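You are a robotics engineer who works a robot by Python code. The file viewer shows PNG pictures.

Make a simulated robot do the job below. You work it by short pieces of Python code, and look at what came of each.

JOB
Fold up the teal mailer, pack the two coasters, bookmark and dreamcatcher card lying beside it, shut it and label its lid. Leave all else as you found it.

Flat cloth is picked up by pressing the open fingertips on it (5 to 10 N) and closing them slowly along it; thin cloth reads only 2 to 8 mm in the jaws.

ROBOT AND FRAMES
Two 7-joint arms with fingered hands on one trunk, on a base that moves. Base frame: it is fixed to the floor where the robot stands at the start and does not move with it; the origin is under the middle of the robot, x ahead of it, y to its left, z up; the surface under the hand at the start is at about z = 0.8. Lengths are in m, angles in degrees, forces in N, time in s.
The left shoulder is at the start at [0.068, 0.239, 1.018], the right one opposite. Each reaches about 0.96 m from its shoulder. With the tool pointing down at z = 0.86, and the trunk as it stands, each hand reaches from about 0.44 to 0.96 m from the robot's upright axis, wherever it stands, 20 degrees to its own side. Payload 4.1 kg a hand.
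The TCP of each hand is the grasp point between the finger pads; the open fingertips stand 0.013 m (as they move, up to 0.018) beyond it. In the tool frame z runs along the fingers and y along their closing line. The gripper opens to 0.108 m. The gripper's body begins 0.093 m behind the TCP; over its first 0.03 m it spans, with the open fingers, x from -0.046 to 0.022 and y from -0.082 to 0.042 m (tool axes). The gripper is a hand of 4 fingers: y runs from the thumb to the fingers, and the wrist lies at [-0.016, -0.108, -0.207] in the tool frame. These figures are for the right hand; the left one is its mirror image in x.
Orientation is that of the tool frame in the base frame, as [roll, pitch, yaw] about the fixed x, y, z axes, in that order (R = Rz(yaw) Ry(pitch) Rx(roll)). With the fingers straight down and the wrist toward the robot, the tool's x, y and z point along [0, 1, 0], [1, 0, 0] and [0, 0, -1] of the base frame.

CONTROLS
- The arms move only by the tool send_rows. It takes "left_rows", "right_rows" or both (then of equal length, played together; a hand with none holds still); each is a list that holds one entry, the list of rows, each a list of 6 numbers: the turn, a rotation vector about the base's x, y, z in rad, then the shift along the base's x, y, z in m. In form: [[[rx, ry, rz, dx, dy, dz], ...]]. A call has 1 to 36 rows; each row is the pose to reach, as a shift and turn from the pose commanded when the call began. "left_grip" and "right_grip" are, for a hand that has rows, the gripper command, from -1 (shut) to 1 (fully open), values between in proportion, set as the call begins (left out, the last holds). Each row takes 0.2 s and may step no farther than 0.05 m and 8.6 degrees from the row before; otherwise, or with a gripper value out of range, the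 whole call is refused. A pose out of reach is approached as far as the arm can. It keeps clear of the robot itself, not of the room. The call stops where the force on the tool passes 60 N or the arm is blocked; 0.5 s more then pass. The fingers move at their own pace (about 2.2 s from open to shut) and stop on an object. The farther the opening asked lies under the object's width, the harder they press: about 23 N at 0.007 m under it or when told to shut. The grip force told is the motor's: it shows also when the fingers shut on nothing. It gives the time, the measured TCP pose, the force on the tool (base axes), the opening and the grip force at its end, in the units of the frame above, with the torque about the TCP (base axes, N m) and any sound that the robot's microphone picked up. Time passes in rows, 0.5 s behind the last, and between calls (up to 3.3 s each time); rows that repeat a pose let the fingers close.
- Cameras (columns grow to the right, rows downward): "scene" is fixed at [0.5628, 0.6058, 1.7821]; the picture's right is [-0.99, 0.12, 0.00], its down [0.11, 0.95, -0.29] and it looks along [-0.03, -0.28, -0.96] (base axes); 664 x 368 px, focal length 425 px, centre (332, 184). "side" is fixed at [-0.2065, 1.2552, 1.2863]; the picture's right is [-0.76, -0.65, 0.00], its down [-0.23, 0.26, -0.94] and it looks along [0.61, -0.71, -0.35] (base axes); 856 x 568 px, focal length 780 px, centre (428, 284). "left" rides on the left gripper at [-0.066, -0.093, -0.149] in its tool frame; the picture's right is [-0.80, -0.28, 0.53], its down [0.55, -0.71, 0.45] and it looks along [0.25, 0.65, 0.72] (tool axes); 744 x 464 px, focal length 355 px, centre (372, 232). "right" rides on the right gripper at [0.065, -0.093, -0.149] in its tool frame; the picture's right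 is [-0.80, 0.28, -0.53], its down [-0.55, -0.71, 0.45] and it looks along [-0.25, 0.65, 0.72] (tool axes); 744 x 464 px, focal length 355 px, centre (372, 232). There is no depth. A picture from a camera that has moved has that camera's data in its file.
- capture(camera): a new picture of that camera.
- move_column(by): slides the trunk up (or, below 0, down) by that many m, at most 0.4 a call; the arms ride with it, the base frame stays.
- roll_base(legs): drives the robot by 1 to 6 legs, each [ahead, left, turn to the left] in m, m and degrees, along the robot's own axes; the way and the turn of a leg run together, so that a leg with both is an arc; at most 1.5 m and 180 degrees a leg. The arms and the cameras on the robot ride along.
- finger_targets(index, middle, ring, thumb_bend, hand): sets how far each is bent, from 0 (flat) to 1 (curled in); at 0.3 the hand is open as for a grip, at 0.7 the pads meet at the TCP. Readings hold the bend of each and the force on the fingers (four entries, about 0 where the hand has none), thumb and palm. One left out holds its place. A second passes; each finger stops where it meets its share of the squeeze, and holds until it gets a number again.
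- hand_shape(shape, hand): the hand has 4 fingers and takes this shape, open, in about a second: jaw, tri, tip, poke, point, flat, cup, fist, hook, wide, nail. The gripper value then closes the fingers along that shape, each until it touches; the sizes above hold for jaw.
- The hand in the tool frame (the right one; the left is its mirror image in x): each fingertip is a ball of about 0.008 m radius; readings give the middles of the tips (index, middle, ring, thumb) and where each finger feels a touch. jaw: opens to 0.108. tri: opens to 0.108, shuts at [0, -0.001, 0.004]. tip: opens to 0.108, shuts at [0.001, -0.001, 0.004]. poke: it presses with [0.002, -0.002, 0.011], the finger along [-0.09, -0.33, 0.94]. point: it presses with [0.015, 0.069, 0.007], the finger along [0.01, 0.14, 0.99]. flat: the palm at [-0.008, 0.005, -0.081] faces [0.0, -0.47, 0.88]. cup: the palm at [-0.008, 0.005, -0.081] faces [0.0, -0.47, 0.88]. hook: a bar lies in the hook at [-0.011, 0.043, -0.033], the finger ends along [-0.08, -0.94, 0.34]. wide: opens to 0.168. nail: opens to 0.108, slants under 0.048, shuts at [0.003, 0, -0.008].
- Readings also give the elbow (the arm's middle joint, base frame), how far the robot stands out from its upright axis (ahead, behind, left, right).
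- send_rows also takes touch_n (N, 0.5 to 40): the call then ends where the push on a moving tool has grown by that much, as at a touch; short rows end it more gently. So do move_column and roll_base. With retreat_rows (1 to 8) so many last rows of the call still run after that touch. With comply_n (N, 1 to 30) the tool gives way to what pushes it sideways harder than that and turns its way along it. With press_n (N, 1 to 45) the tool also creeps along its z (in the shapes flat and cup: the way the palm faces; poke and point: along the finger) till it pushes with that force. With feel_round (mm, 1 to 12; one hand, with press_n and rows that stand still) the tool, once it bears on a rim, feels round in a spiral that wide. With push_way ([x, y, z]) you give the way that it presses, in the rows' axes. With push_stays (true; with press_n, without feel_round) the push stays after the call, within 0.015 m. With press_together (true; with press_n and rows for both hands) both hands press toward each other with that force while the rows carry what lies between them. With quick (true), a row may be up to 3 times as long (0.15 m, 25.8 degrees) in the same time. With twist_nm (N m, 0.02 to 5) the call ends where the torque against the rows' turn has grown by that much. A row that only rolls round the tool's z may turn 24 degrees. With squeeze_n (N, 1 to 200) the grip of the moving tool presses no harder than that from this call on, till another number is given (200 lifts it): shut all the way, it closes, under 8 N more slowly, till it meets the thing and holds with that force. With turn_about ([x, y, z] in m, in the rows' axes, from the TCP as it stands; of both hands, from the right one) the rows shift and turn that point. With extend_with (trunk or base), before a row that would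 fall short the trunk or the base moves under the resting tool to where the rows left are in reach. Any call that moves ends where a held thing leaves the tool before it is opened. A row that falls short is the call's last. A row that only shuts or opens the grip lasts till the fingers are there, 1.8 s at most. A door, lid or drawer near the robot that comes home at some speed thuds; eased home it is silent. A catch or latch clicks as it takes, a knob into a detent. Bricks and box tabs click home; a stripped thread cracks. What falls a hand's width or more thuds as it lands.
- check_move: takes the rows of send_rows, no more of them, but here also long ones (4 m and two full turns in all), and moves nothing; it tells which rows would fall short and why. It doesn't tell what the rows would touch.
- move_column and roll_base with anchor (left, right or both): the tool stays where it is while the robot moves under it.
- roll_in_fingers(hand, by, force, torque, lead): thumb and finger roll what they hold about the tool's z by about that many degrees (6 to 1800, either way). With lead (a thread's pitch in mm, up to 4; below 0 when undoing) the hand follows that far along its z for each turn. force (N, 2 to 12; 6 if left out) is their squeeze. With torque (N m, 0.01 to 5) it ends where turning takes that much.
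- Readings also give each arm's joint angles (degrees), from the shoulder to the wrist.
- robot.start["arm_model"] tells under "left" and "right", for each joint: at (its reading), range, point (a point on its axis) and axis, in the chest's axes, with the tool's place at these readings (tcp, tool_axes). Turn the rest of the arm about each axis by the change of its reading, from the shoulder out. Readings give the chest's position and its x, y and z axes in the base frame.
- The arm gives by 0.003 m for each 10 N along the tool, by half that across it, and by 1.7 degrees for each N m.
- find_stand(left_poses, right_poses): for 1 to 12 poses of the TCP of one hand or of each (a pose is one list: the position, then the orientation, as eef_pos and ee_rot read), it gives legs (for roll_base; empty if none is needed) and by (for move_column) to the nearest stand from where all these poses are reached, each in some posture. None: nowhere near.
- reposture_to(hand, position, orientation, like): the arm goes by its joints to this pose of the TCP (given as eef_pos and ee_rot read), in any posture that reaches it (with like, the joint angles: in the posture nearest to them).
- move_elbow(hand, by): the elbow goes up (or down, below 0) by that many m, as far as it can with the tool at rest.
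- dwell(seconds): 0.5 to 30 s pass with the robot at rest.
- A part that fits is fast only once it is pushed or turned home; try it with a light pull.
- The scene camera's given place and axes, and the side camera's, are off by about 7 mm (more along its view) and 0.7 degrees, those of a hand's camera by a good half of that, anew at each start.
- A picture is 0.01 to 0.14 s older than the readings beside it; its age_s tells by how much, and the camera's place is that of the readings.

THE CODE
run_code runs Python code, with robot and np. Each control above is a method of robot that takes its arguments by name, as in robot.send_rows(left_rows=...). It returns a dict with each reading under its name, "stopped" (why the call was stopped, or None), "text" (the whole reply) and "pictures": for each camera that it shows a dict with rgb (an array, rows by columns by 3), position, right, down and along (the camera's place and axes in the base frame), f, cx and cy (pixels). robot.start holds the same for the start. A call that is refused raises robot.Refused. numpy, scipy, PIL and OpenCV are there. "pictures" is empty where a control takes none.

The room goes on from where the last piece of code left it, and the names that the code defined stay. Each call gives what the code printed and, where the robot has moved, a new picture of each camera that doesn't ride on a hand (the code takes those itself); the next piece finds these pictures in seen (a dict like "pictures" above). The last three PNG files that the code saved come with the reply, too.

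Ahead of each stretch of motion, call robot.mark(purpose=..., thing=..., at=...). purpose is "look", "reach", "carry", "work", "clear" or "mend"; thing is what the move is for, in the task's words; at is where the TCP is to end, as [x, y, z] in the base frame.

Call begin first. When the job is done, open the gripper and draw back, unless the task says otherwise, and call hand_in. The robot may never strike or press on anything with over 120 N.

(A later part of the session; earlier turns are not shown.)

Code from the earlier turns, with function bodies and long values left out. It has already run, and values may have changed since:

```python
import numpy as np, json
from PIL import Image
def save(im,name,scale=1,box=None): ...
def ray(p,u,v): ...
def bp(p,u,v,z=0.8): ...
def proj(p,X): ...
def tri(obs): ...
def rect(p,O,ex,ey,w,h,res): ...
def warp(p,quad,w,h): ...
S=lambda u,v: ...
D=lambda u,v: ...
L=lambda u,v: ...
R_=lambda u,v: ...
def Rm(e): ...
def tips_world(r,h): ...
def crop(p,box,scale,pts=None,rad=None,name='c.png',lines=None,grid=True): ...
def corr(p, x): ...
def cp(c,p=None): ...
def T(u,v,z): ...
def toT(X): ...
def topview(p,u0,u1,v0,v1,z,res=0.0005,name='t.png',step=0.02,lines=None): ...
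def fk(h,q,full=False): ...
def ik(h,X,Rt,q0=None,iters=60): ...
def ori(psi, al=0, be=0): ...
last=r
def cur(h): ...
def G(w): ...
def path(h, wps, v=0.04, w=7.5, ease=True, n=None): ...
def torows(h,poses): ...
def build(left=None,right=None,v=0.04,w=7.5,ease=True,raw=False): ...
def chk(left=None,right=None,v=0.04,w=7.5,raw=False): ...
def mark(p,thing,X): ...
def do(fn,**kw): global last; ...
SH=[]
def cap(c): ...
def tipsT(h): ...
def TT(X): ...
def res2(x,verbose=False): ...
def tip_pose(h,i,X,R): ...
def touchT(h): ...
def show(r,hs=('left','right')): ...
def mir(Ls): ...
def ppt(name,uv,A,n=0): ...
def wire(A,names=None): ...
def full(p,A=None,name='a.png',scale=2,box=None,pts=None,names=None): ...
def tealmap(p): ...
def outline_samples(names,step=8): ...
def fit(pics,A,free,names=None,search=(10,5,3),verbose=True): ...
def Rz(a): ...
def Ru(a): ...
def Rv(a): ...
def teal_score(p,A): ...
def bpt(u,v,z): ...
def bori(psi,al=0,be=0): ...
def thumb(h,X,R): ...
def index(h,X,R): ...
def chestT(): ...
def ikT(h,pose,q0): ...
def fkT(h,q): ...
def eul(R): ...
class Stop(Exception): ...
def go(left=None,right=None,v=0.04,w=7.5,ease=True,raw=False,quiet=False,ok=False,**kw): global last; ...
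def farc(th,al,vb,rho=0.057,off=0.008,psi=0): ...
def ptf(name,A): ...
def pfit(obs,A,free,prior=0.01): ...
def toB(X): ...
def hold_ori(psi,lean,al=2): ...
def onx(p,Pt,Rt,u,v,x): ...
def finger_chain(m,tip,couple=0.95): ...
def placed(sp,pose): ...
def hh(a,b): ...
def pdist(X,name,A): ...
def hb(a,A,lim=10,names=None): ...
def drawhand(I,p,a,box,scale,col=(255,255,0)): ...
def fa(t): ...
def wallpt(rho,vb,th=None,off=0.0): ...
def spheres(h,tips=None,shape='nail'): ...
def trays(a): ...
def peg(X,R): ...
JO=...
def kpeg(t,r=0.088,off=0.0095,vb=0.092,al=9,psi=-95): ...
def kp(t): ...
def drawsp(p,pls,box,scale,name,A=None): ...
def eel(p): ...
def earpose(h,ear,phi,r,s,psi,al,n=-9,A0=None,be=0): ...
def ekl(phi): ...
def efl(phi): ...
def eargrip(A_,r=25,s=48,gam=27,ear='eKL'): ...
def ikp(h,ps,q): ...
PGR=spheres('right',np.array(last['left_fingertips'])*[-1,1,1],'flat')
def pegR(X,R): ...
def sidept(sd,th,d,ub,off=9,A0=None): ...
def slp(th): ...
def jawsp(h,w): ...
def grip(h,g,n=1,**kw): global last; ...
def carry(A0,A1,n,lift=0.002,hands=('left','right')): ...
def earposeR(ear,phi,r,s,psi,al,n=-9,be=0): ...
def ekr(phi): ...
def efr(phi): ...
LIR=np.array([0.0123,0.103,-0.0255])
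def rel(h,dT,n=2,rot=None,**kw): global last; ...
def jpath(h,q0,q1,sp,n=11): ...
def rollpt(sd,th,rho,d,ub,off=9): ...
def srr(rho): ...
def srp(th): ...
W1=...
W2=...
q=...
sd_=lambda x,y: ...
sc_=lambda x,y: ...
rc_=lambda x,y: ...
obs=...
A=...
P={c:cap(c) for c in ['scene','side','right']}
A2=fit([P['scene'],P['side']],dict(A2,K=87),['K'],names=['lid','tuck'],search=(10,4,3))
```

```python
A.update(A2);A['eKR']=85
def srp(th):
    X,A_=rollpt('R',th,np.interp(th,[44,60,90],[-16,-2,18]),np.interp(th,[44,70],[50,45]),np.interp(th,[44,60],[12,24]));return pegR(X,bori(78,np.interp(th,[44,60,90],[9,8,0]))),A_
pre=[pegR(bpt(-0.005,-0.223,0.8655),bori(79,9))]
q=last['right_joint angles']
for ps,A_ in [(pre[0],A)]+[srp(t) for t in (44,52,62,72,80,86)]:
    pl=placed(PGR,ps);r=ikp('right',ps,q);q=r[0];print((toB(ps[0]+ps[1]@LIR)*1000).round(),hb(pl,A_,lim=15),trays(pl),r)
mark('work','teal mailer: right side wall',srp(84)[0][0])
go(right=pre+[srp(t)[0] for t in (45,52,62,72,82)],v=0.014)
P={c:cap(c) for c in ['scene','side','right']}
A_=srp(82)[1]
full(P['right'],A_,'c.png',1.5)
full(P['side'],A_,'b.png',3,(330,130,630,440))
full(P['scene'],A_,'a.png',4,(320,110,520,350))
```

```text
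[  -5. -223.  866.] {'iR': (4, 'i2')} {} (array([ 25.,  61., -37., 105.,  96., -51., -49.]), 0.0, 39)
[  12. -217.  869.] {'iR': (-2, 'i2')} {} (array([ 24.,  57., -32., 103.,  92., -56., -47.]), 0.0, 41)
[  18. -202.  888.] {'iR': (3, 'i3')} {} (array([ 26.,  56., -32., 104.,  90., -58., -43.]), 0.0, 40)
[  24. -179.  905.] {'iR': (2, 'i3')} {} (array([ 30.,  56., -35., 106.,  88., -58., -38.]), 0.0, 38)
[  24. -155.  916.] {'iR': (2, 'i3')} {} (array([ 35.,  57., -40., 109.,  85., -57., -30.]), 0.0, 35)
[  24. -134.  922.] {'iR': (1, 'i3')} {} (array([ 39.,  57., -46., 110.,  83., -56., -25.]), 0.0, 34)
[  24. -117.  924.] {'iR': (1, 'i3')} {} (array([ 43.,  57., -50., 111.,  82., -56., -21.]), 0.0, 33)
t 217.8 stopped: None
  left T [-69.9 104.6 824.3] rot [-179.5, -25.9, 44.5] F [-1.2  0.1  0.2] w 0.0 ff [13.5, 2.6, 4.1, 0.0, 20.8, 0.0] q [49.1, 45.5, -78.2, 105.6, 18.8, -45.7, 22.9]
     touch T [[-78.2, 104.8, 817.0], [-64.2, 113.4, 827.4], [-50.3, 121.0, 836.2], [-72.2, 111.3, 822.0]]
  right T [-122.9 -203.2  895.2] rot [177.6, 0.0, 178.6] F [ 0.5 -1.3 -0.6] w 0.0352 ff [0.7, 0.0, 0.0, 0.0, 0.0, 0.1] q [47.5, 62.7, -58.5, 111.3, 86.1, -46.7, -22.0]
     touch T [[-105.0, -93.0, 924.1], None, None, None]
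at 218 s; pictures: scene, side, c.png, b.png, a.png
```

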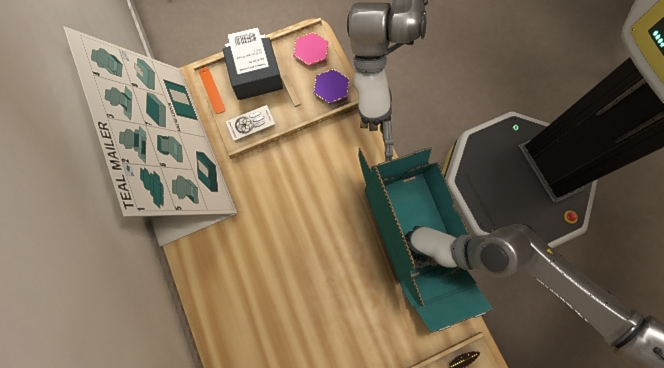

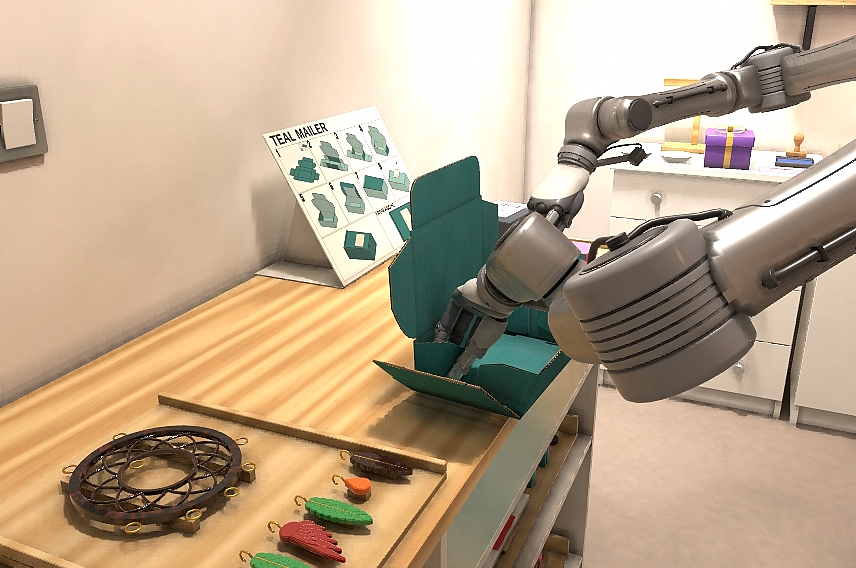

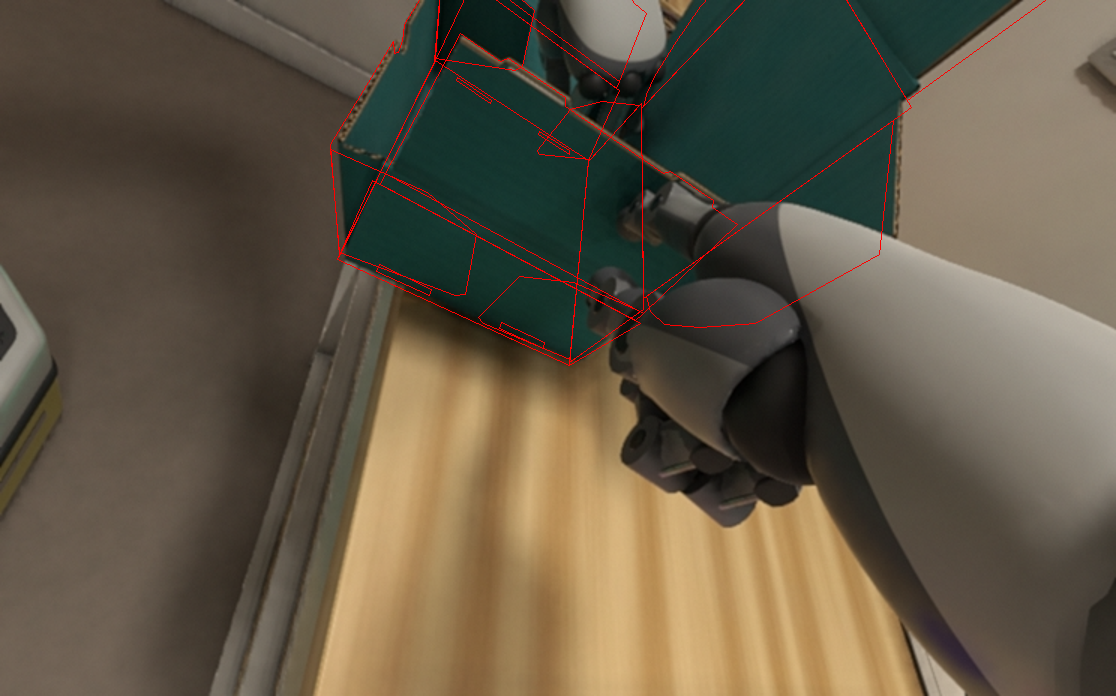

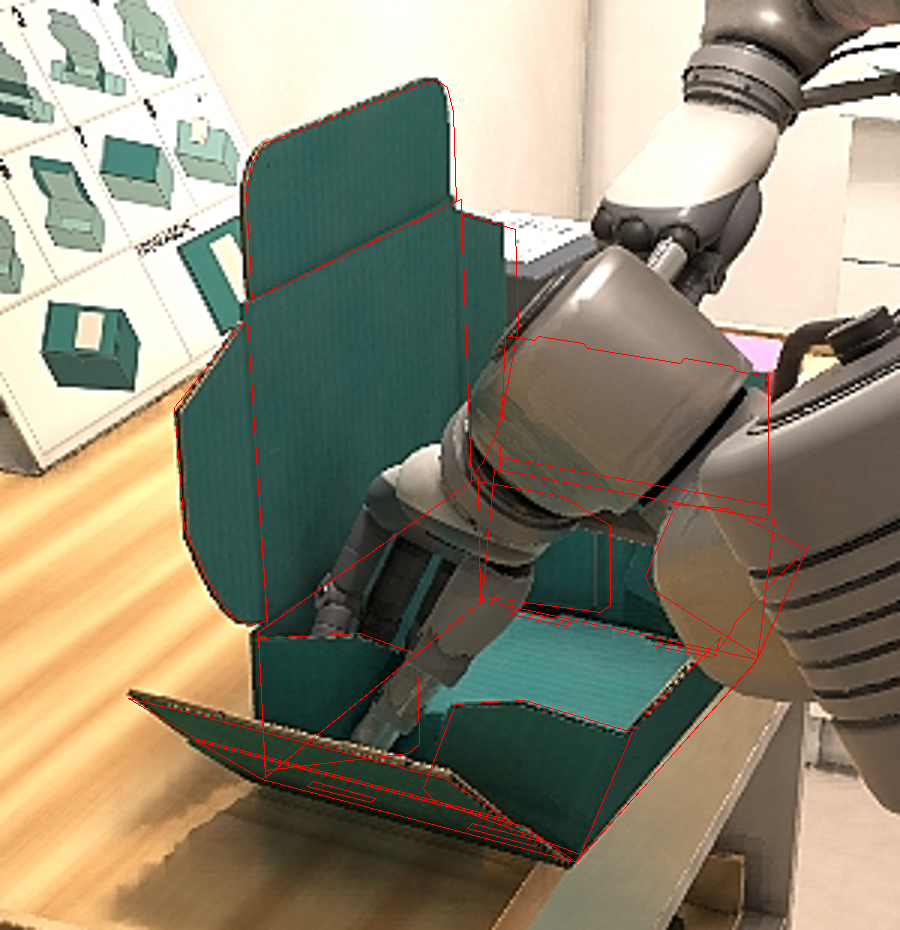

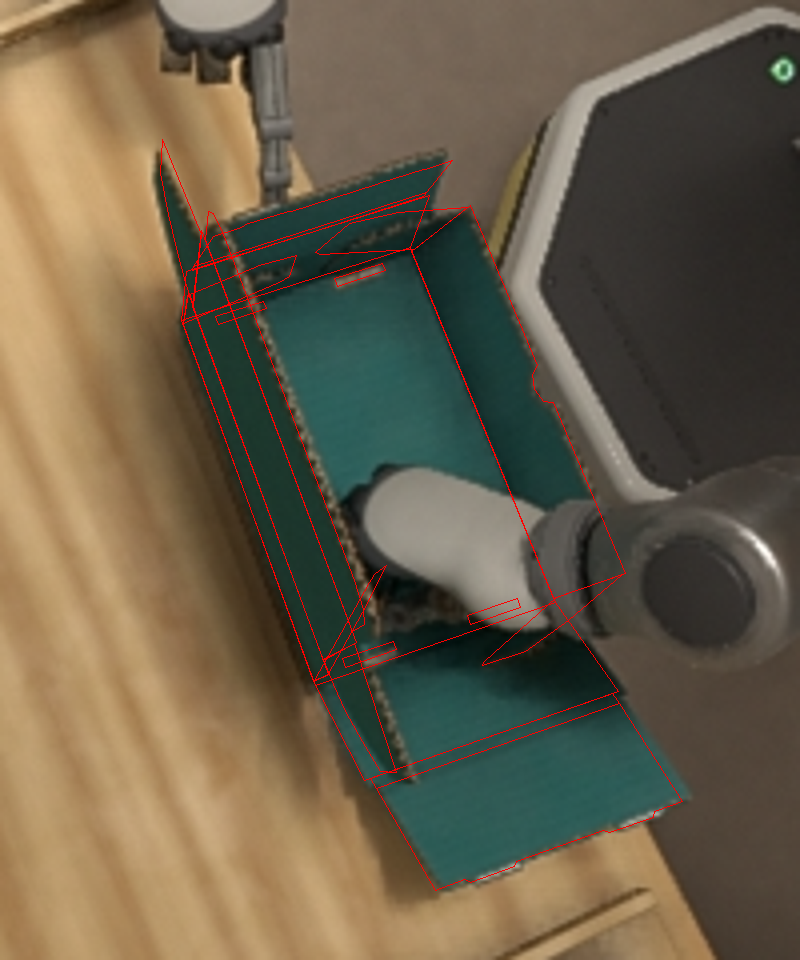

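```python
def srr(rho):
    X,A_=rollpt('R',90.5,rho,46,20);return pegR(X,bori(78,np.interp(rho,[20,90],[-1,-12]))),A_
for r_ in (22,45,65,85,98): print(hb(placed(PGR,srr(r_)[0]),srr(r_)[1],lim=15))
mark('work','teal mailer: right inner wall',srr(98)[0][0])
go(right=[srr(r_)[0] for r_ in (22,45,65,85,98)],v=0.012,touch_n=6,ok=True)
P={c:cap(c) for c in ['scene','side','right','left']}
A_=srr(98)[1]
full(P['right'],A_,'c.png',1.5)
full(P['side'],A_,'b.png',3,(330,130,630,440))
full(P['scene'],A_,'a.png',4,(320,110,520,350))
```

```text
{'iR': (1, 'i3')}
{'iR': (0, 'i3')}
{'iR': (0, 'i3')}
{'iR': (-1, 'i3')}
{'oR': (14, 't3'), 'tR': (8, 't3'), 'iR': (-1, 'i3')}
t 221.6 stopped: stopped in row 9 (right hand): the force on the tool changed by as much as was asked; the commanded pose now lies on the row's line, as far along as the tool got
  left T [-68.8 105.9 823.1] rot [-179.6, -26.1, 44.7] F [-0.9  1.5 -1.1] w 0.0 ff [14.2, 2.9, 3.9, 0.0, 21.9, 0.0] q [48.8, 45.5, -78.2, 105.3, 18.5, -45.4, 22.8]
     touch T [[-77.3, 105.6, 815.7], [-63.9, 114.4, 827.5], [-50.6, 122.8, 836.3], [-71.0, 112.3, 819.1]]
  right T [-123.5 -137.1  883.6] rot [-169.1, 0.4, 179.3] F [ 0.6 -1.7  1.8] w 0.0359 ff [1.8, 0.0, 0.0, 0.0, 0.0, 0.0] q [56.3, 51.6, -66.9, 109.8, 73.3, -58.8, -5.5]
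     touch T [[-103.6, -30.8, 883.8], None, None, None]
at 222 s; pictures: scene, side, c.png, b.png, a.png
```

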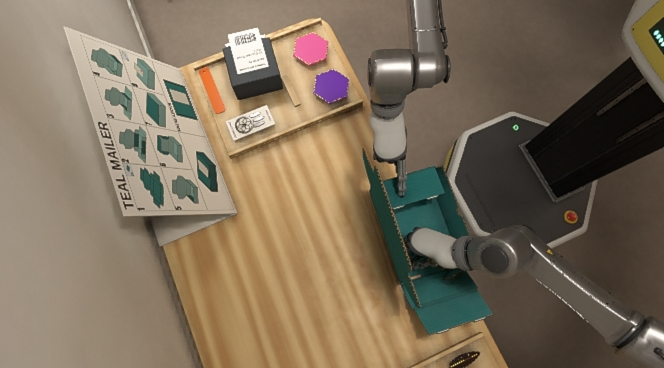

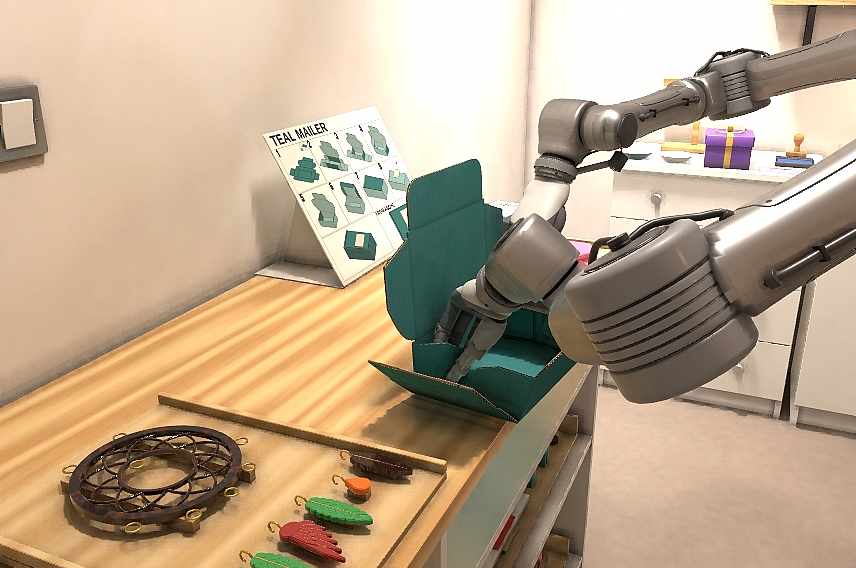

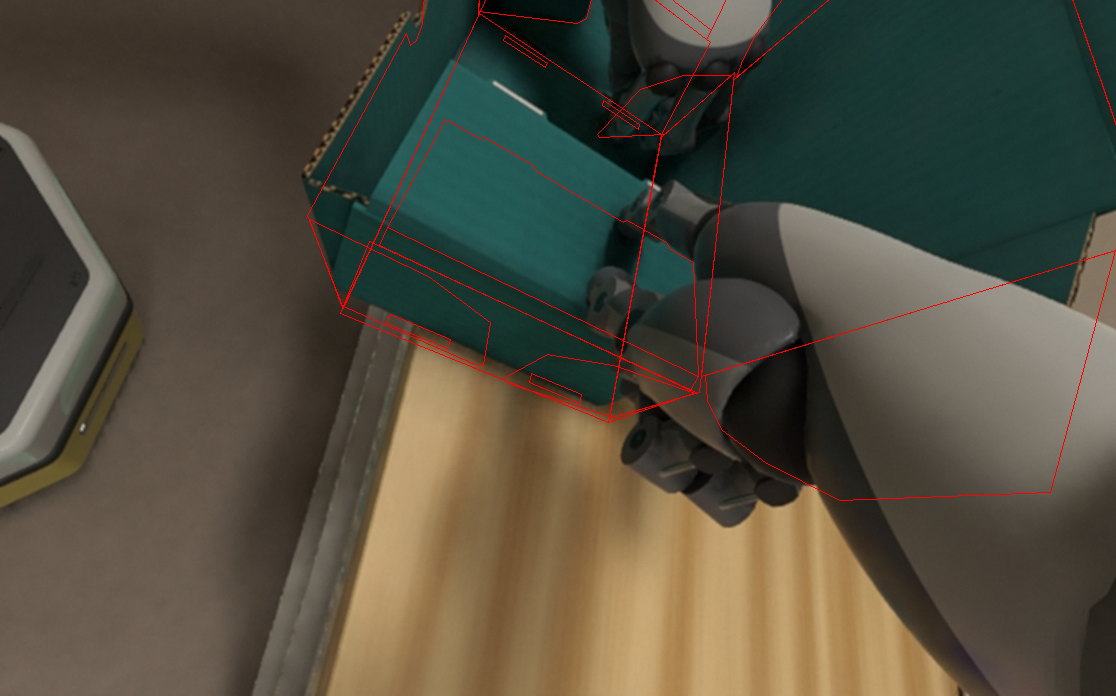

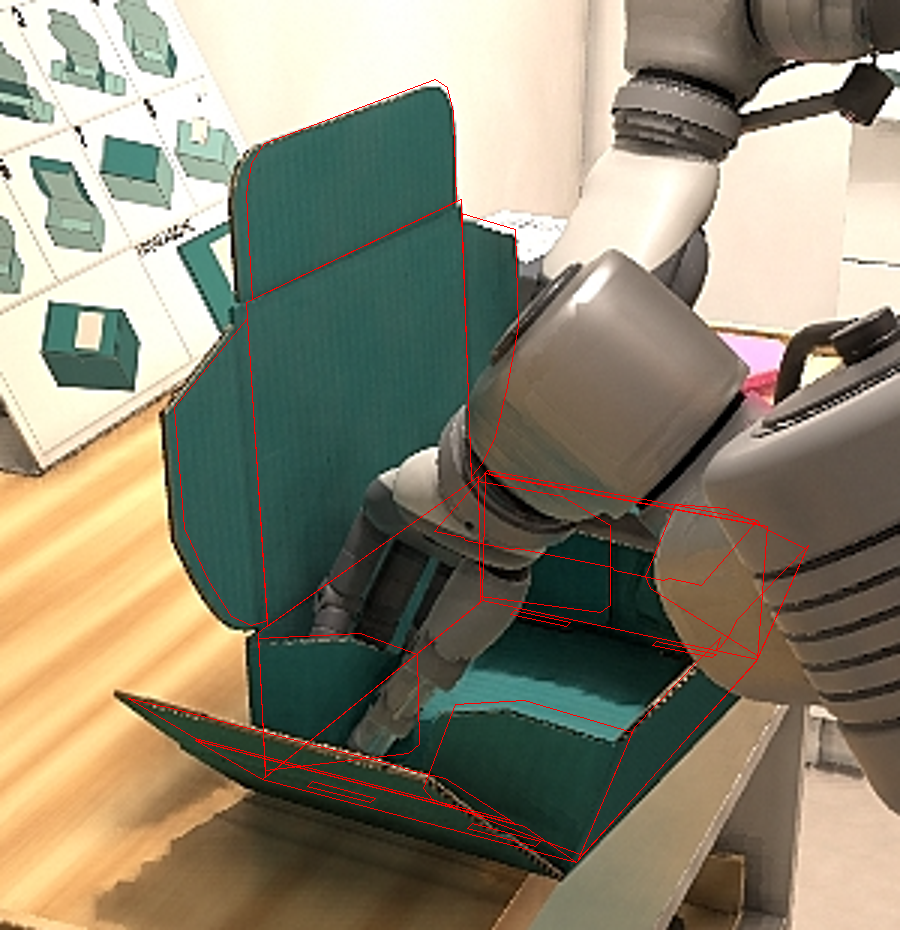

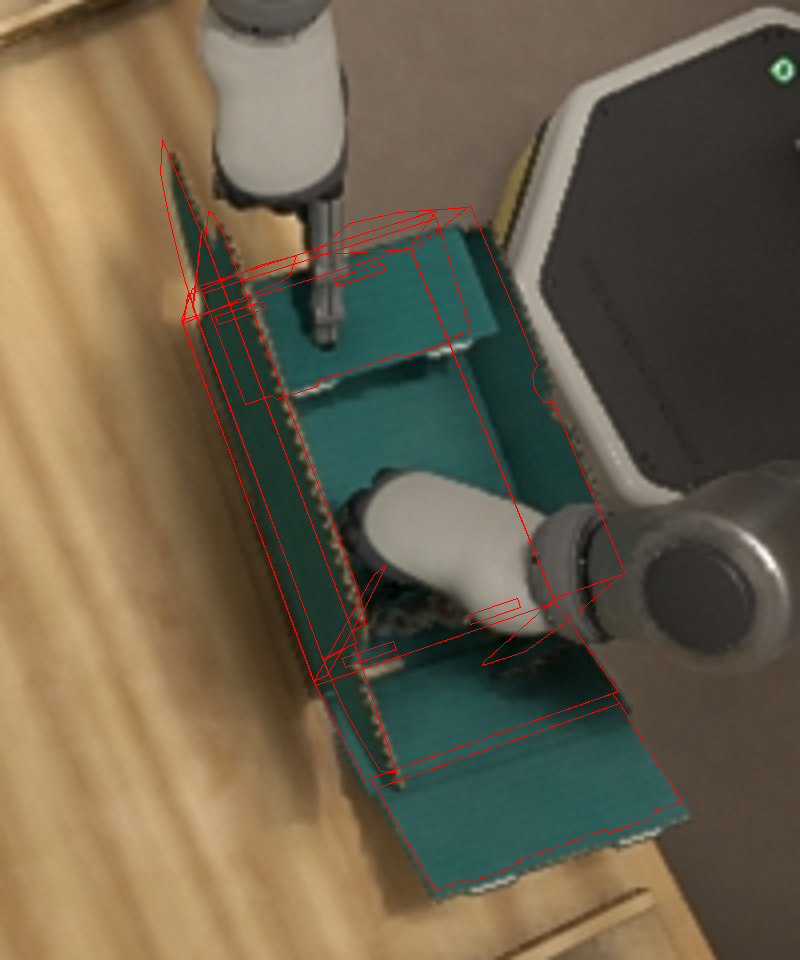

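```python
A2=fit([P['scene'],P['side']],dict(A,u=-0.118,v=0.035,a=-7.5),['u','v','a','F','oL'],names=['F','oL','tL','iL','eFL'],search=(6,4,3))
A2=fit([P['scene'],P['side']],dict(A2,K=87),['K'],names=['lid','tuck','dL'],search=(6,4,3))
rc_=lambda x,y:np.array([x,y])/1.5
A2=pfit([(P['right'],'iR',(-67.5,-256.5),rc_(453,60)),(P['right'],'oR',(-74,-183),rc_(355,205)),(P['right'],'base',(-74,-113),rc_(333,290)),(P['right'],'base',(74,-113),rc_(603,405)),(P['scene'],'iR',(-67.5,-256.5),sc_(497,329)),(P['right'],'F',(-142.5,-110.5),rc_(305,177)),(P['scene'],'iL',(-67.5,256.5),sc_(690,818)),(P['scene'],'iL',(67.5,256.5),sc_(441,899))],dict(A2,oR=90,tR=42,iR=38),['u','v','a','oR','iR','F'])
full(P['right'],A2,'c.png',1.5)
full(P['side'],A2,'b.png',3,(330,130,630,440))
full(P['left'],A2,'a.png',1.5)
print(toB(tipsT('right')[0]))
```

```text
fit n [76, 74] rms 1.27 {'u': np.float64(-119.3), 'v': np.float64(36.0), 'a': np.float64(-7.3), 'F': np.float64(72.7), 'oL': np.float64(38.4)}
fit n [108, 32] rms 2.41 {'K': np.float64(85.8)}
{'u': np.float64(-120.4), 'v': np.float64(37.9), 'a': np.float64(-7.4), 'oR': np.float64(89.8), 'iR': np.float64(40.0), 'F': np.float64(74.0)} res [-0.2 -0.2  1.1  1.1 -0.4 -3.3 -3.1 -0.1  0.2  1.2 -0.3  1.7  0.1  1.2
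 -0.2  1.4]
[ 0.01913827 -0.05745424  0.89012742]
at 222 s; pictures: c.png, b.png, a.png
```

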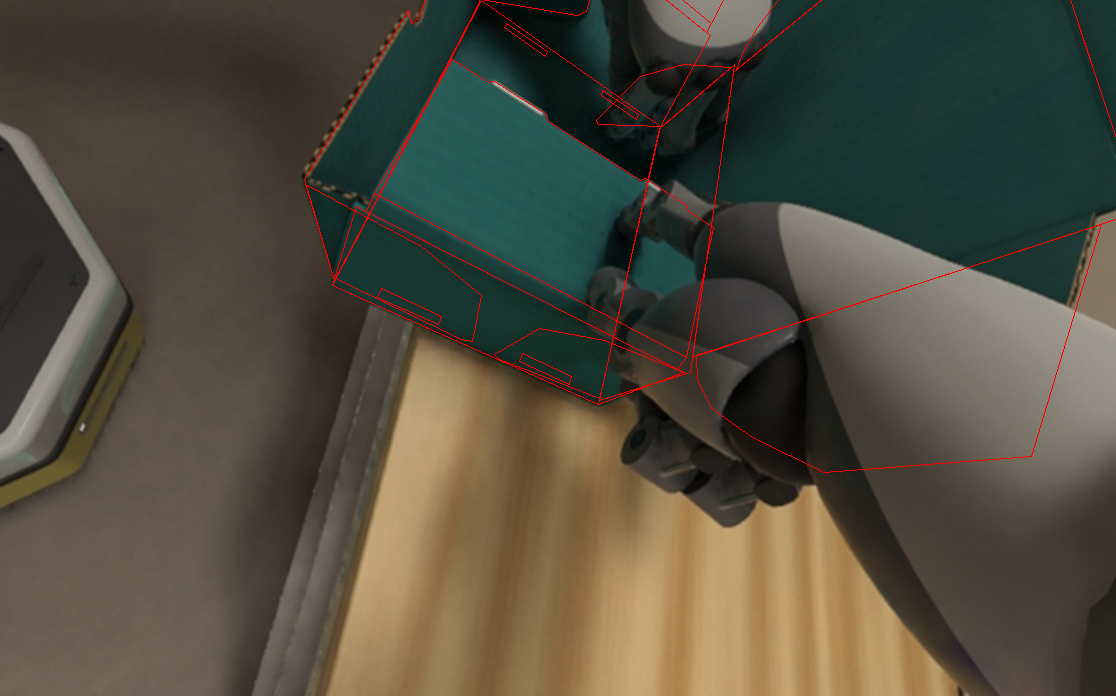

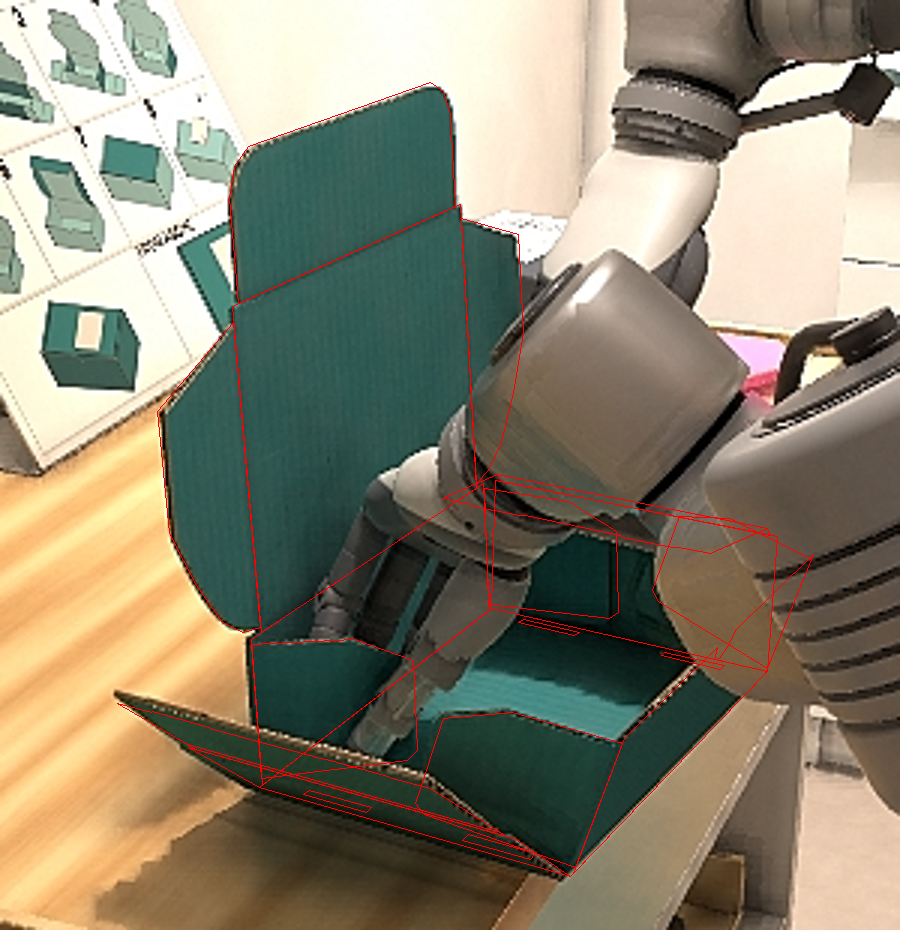

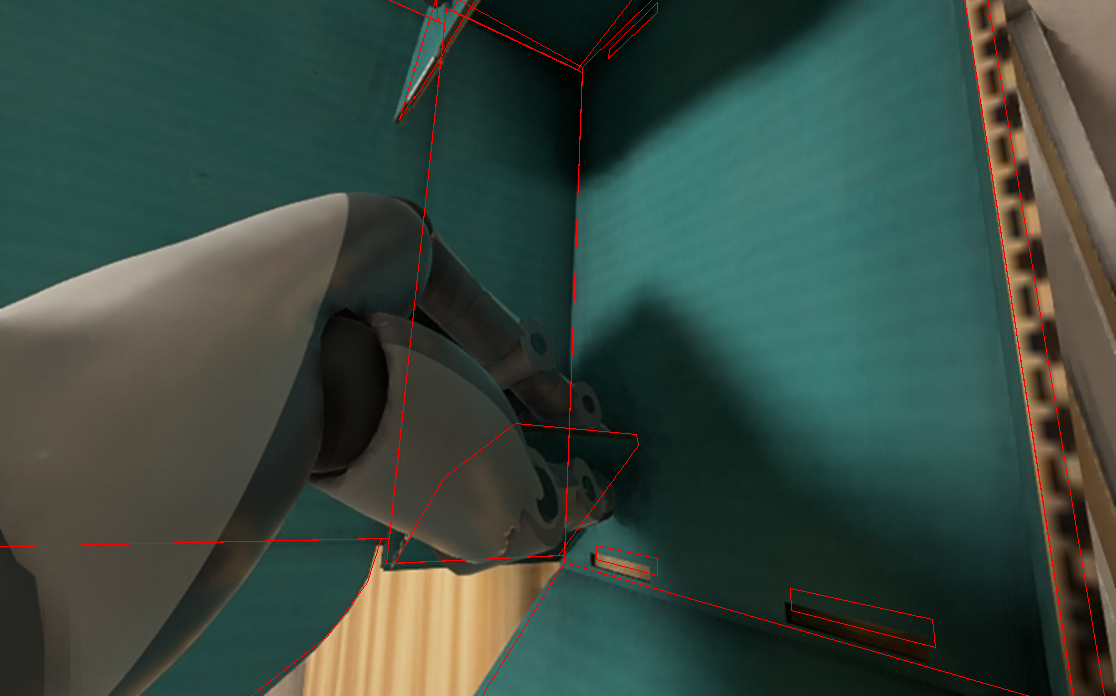

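```python
A.update(A2)
def wz(sd,w,z,ub): return bpt(ub,(1 if sd=='L' else -1)*(0.113-w/1000),0.801+z/1000)
Rj=bori(90,30)
tc=wz('R',-158,85,0.0)
W=[pegR(wz('R',54,73,0.019),bori(78,-13)),pegR(wz('R',49,95,0.019),bori(78,-9)),pegR(wz('R',25,122,0.018),bori(80,0)),pegR(wz('R',-25,145,0.008),bori(84,14)),(tc,Rj)]
Arest=dict(A,oR=48,tR=15,iR=15)
print(hb(placed(PGR,W[-1]),Arest,lim=30),hb(placed(JO,W[-1]),Arest,lim=30),trays(placed(JO,W[-1])),ikp('right',W[-1],last['right_joint angles']))
go(right=W[:1],v=0.008)
mark('reach','teal mailer: right inner wall',tc)
go(right=W[1:],v=0.025,quiet=True)
do('hand_shape',shape='jaw',hand='right')
P={c:cap(c) for c in ['scene','side','right']}
A_=fit([P['scene'],P['right']],Arest,['oR','iR'],names=['oR','tR','iR'],search=(15,6,3))
full(P['right'],A_,'c.png',1.5)
full(P['scene'],A_,'a.png',4,(320,110,520,350))
```

```text
{'iR': (29, 'i3')} {} {'Rrail': (19, 't3')} (array([ 19.,  45., -13.,  99., 108., -70., -64.]), 0.0, 45)
t 222.9 stopped: None
  left T [-68.9 105.8 823.1] rot [-179.5, -26.2, 44.6] F [0.4 2.3 0.5] w 0.0 ff [14.2, 2.8, 3.8, 0.1, 21.9, 0.0] q [48.9, 45.5, -78.2, 105.2, 18.5, -45.3, 22.7]
     touch T [[-77.5, 105.7, 816.6], [-64.3, 114.2, 827.6], [-50.8, 122.4, 836.3], [-69.8, 113.1, 819.7]]
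  right T [-131.8 -127.3  873.6] rot [-167.6, -0.3, 177.2] F [ 0.7 -3.7  8.2] w 0.0374 ff [7.6, 0.0, 0.0, 0.0, 0.0, 0.0] q [56.0, 50.0, -68.0, 110.1, 70.6, -60.1, -1.1]
     touch T [[-104.4, -21.8, 874.3], None, None, None]
t 226.3 stopped: None
  left T [-68.5 105.2 823.5] rot [-179.5, -26.2, 44.6] F [ 0.2 -0.8 -0.2] w 0.0 ff [12.4, 3.8, 4.1, 0.0, 20.2, 0.0] q [49.1, 45.6, -78.3, 105.5, 18.8, -45.5, 22.7]
     touch T [[-76.4, 106.1, 817.3], [-62.6, 113.2, 827.6], [-49.6, 120.9, 836.1], [-70.2, 112.5, 819.7]]
  right T [-155.1 -233.6  883.6] rot [151.6, 0.2, -170.6] F [-0.   0.3 -1.1] w 0.1025 ff [0.0, 0.0, 0.0, 0.1, 0.0, 0.1] q [30.1, 62.5, -38.3, 99.0, 128.2, -51.8, -74.3]
fit n [40, 36] rms 1.46 {'oR': np.float64(42.5), 'iR': np.float64(38.1)}
at 226 s; pictures: scene, side, c.png, a.png
```

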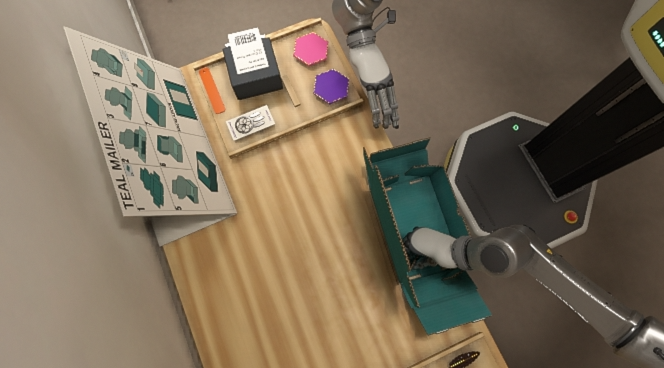

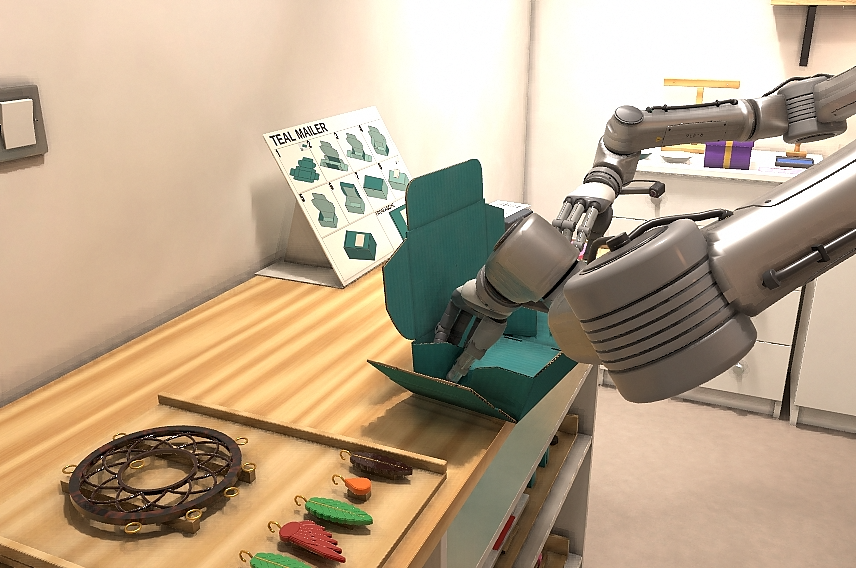

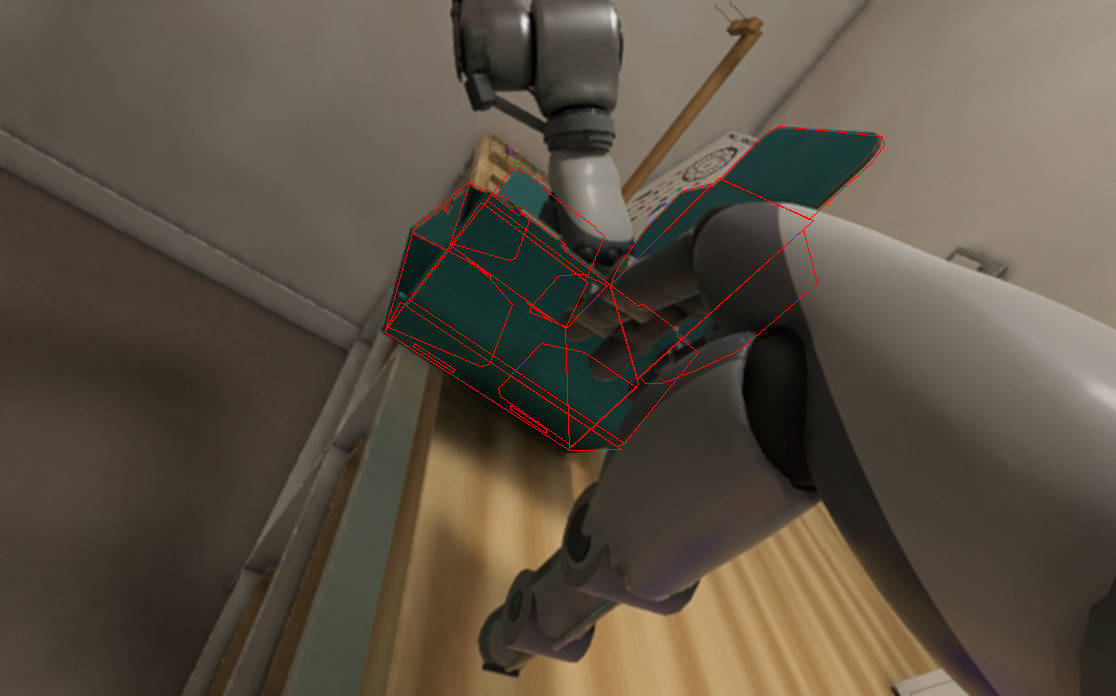

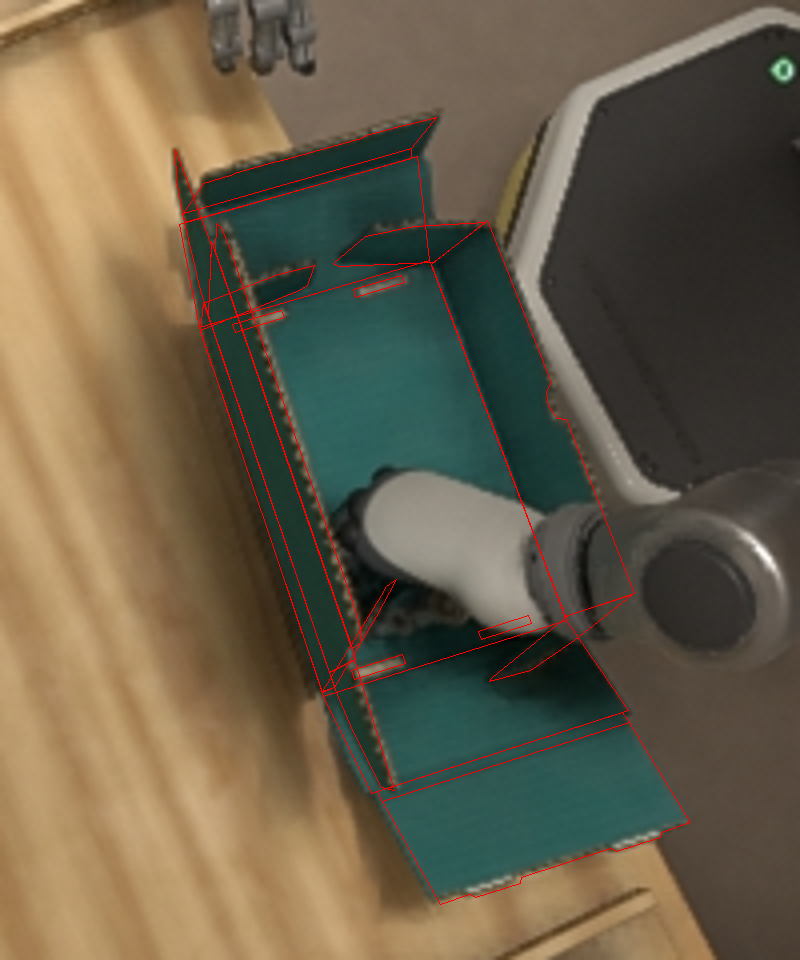

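```python
A.update(oR=A_['oR'],tR=15,iR=A_['iR'])
A2=fit([P['scene'],P['side'],P['right']],A,['u','v','a','F','oL','eFL'],names=['F','oL','tL','iL','eFL','oR','tR','iR'],search=(4,3))
JL=spheres('left',last['left_fingertips'],'jaw');pl=placed(JL,cur('left'))
for F_,e_ in ((74,72),(80,72),(85,78),(90,85)): print(F_,hb(pl,dict(A,F=F_,eFL=e_),lim=25,names=['F','eFL']))
print([(n,(toB(x)*1000).round()) for x,n in zip(pl[0],pl[2]) if n in('t1','t2','t3','cam')])
for F_ in (70,74,78,82,86): print(F_,[(toB(ppt('eFR',q_,dict(A,F=F_,eFR=90)))*1000-[0,0,801]).round(1) for q_ in ((-140,-110.5),(-137,-155),(-124,-180))])
print(last['left_wrist_torque'],last['left_contact_force'])
drawsp(P['side'],[pl],(380,270,600,430),4,'a.png')
crop(P['right'],(230,100,430,320),4,name='b.png')
```

```text
fit n [119, 69, 83] rms 1.19 {'u': np.float64(-120.8), 'v': np.float64(36.9), 'a': np.float64(-8.6), 'F': np.float64(76.8), 'oL': np.float64(38.5), 'eFL': np.float64(74.3)}
74 {'table': (9, 'i3')}
80 {'table': (9, 'i3')}
85 {'table': (9, 'i3')}
90 {'eFL': (24, 't2'), 'table': (9, 'i3')}
[('t1', array([ -9.,  70., 913.])), ('t1', array([ -5.,  73., 904.])), ('t1', array([ -2.,  76., 894.])), ('t1', array([  2.,  78., 885.])), ('t1', array([  6.,  81., 875.])), ('t1', array([ 10.,  84., 866.])), ('t2', array([ 10.,  84., 866.])), ('t2', array([ 14.,  86., 856.])), ('t2', array([ 17.,  89., 846.])), ('t2', array([ 21.,  92., 836.])), ('t3', array([ 21.,  92., 836.])), ('t3', array([ 26.,  89., 831.])), ('t3', array([ 31.,  86., 826.])), ('t3', array([ 36.,  84., 821.])), ('cam', array([-117.,   79.,  935.])), ('cam', array([-126.,   82.,  941.]))]
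70 [array([ -96.6, -110.5,   62. ]), array([ -53.7, -110.5,   74.4]), array([ -25.8, -110.5,   70.8])]
74 [array([ -92.2, -110.5,   63.4]), array([ -48.6, -110.5,   72.8]), array([ -21. , -110.5,   67.2])]
78 [array([ -87.7, -110.5,   64.6]), array([ -43.6, -110.5,   70.9]), array([ -16.4, -110.5,   63.4])]
82 [array([ -83.2, -110.5,   65.4]), array([ -38.7, -110.5,   68.6]), array([ -12.1, -110.5,   59.2])]
86 [array([ -78.6, -110.5,   65.8]), array([ -34. , -110.5,   66. ]), array([  -8.2, -110.5,   54.7])]
[0.01, 0.05, 0.0] [0.4, -0.7, -0.2]
at 226 s; pictures: a.png, b.png
```

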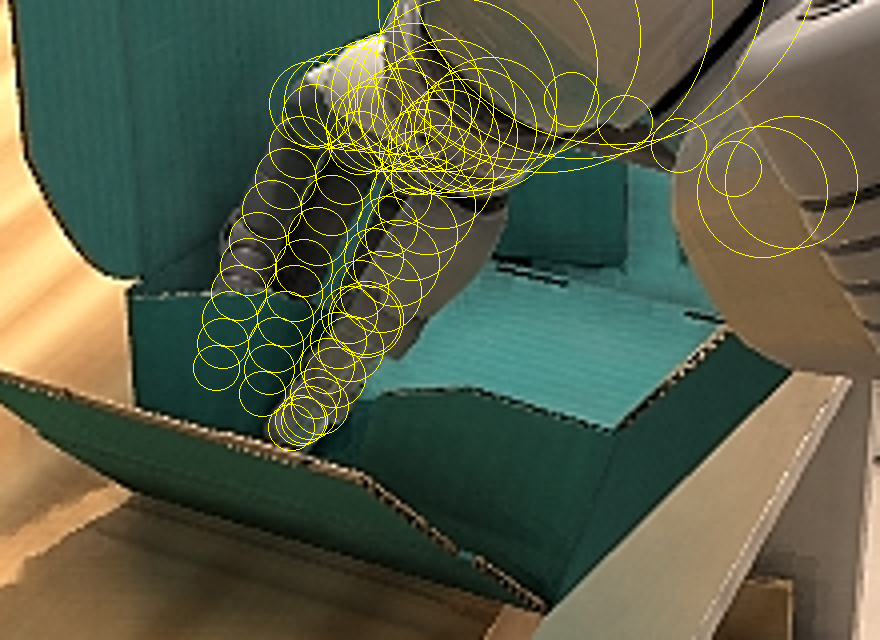

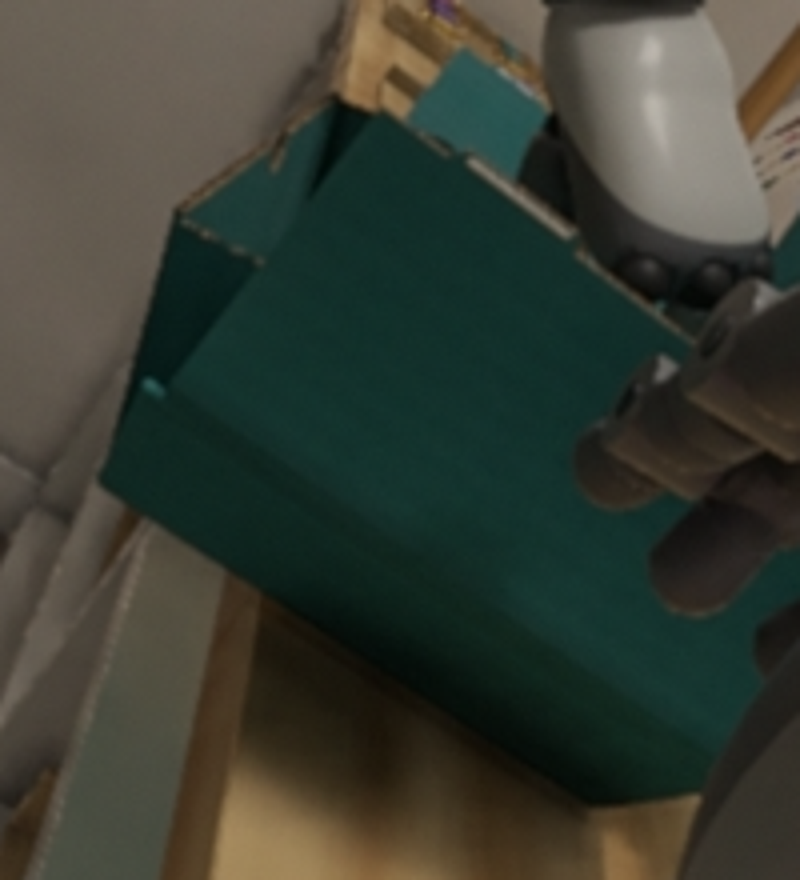

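```python
pl_=cap('left')
old=[s for s in SH if s[0]=='left'][-2]
po=cp('left',old[1])
Image.fromarray(np.hstack([po['rgb'],pl_['rgb']]).astype(np.uint8)).save('a.png')
full(pl_,A2,'b.png',1.5)
```

```text
at 226 s; pictures: a.png, b.png
```

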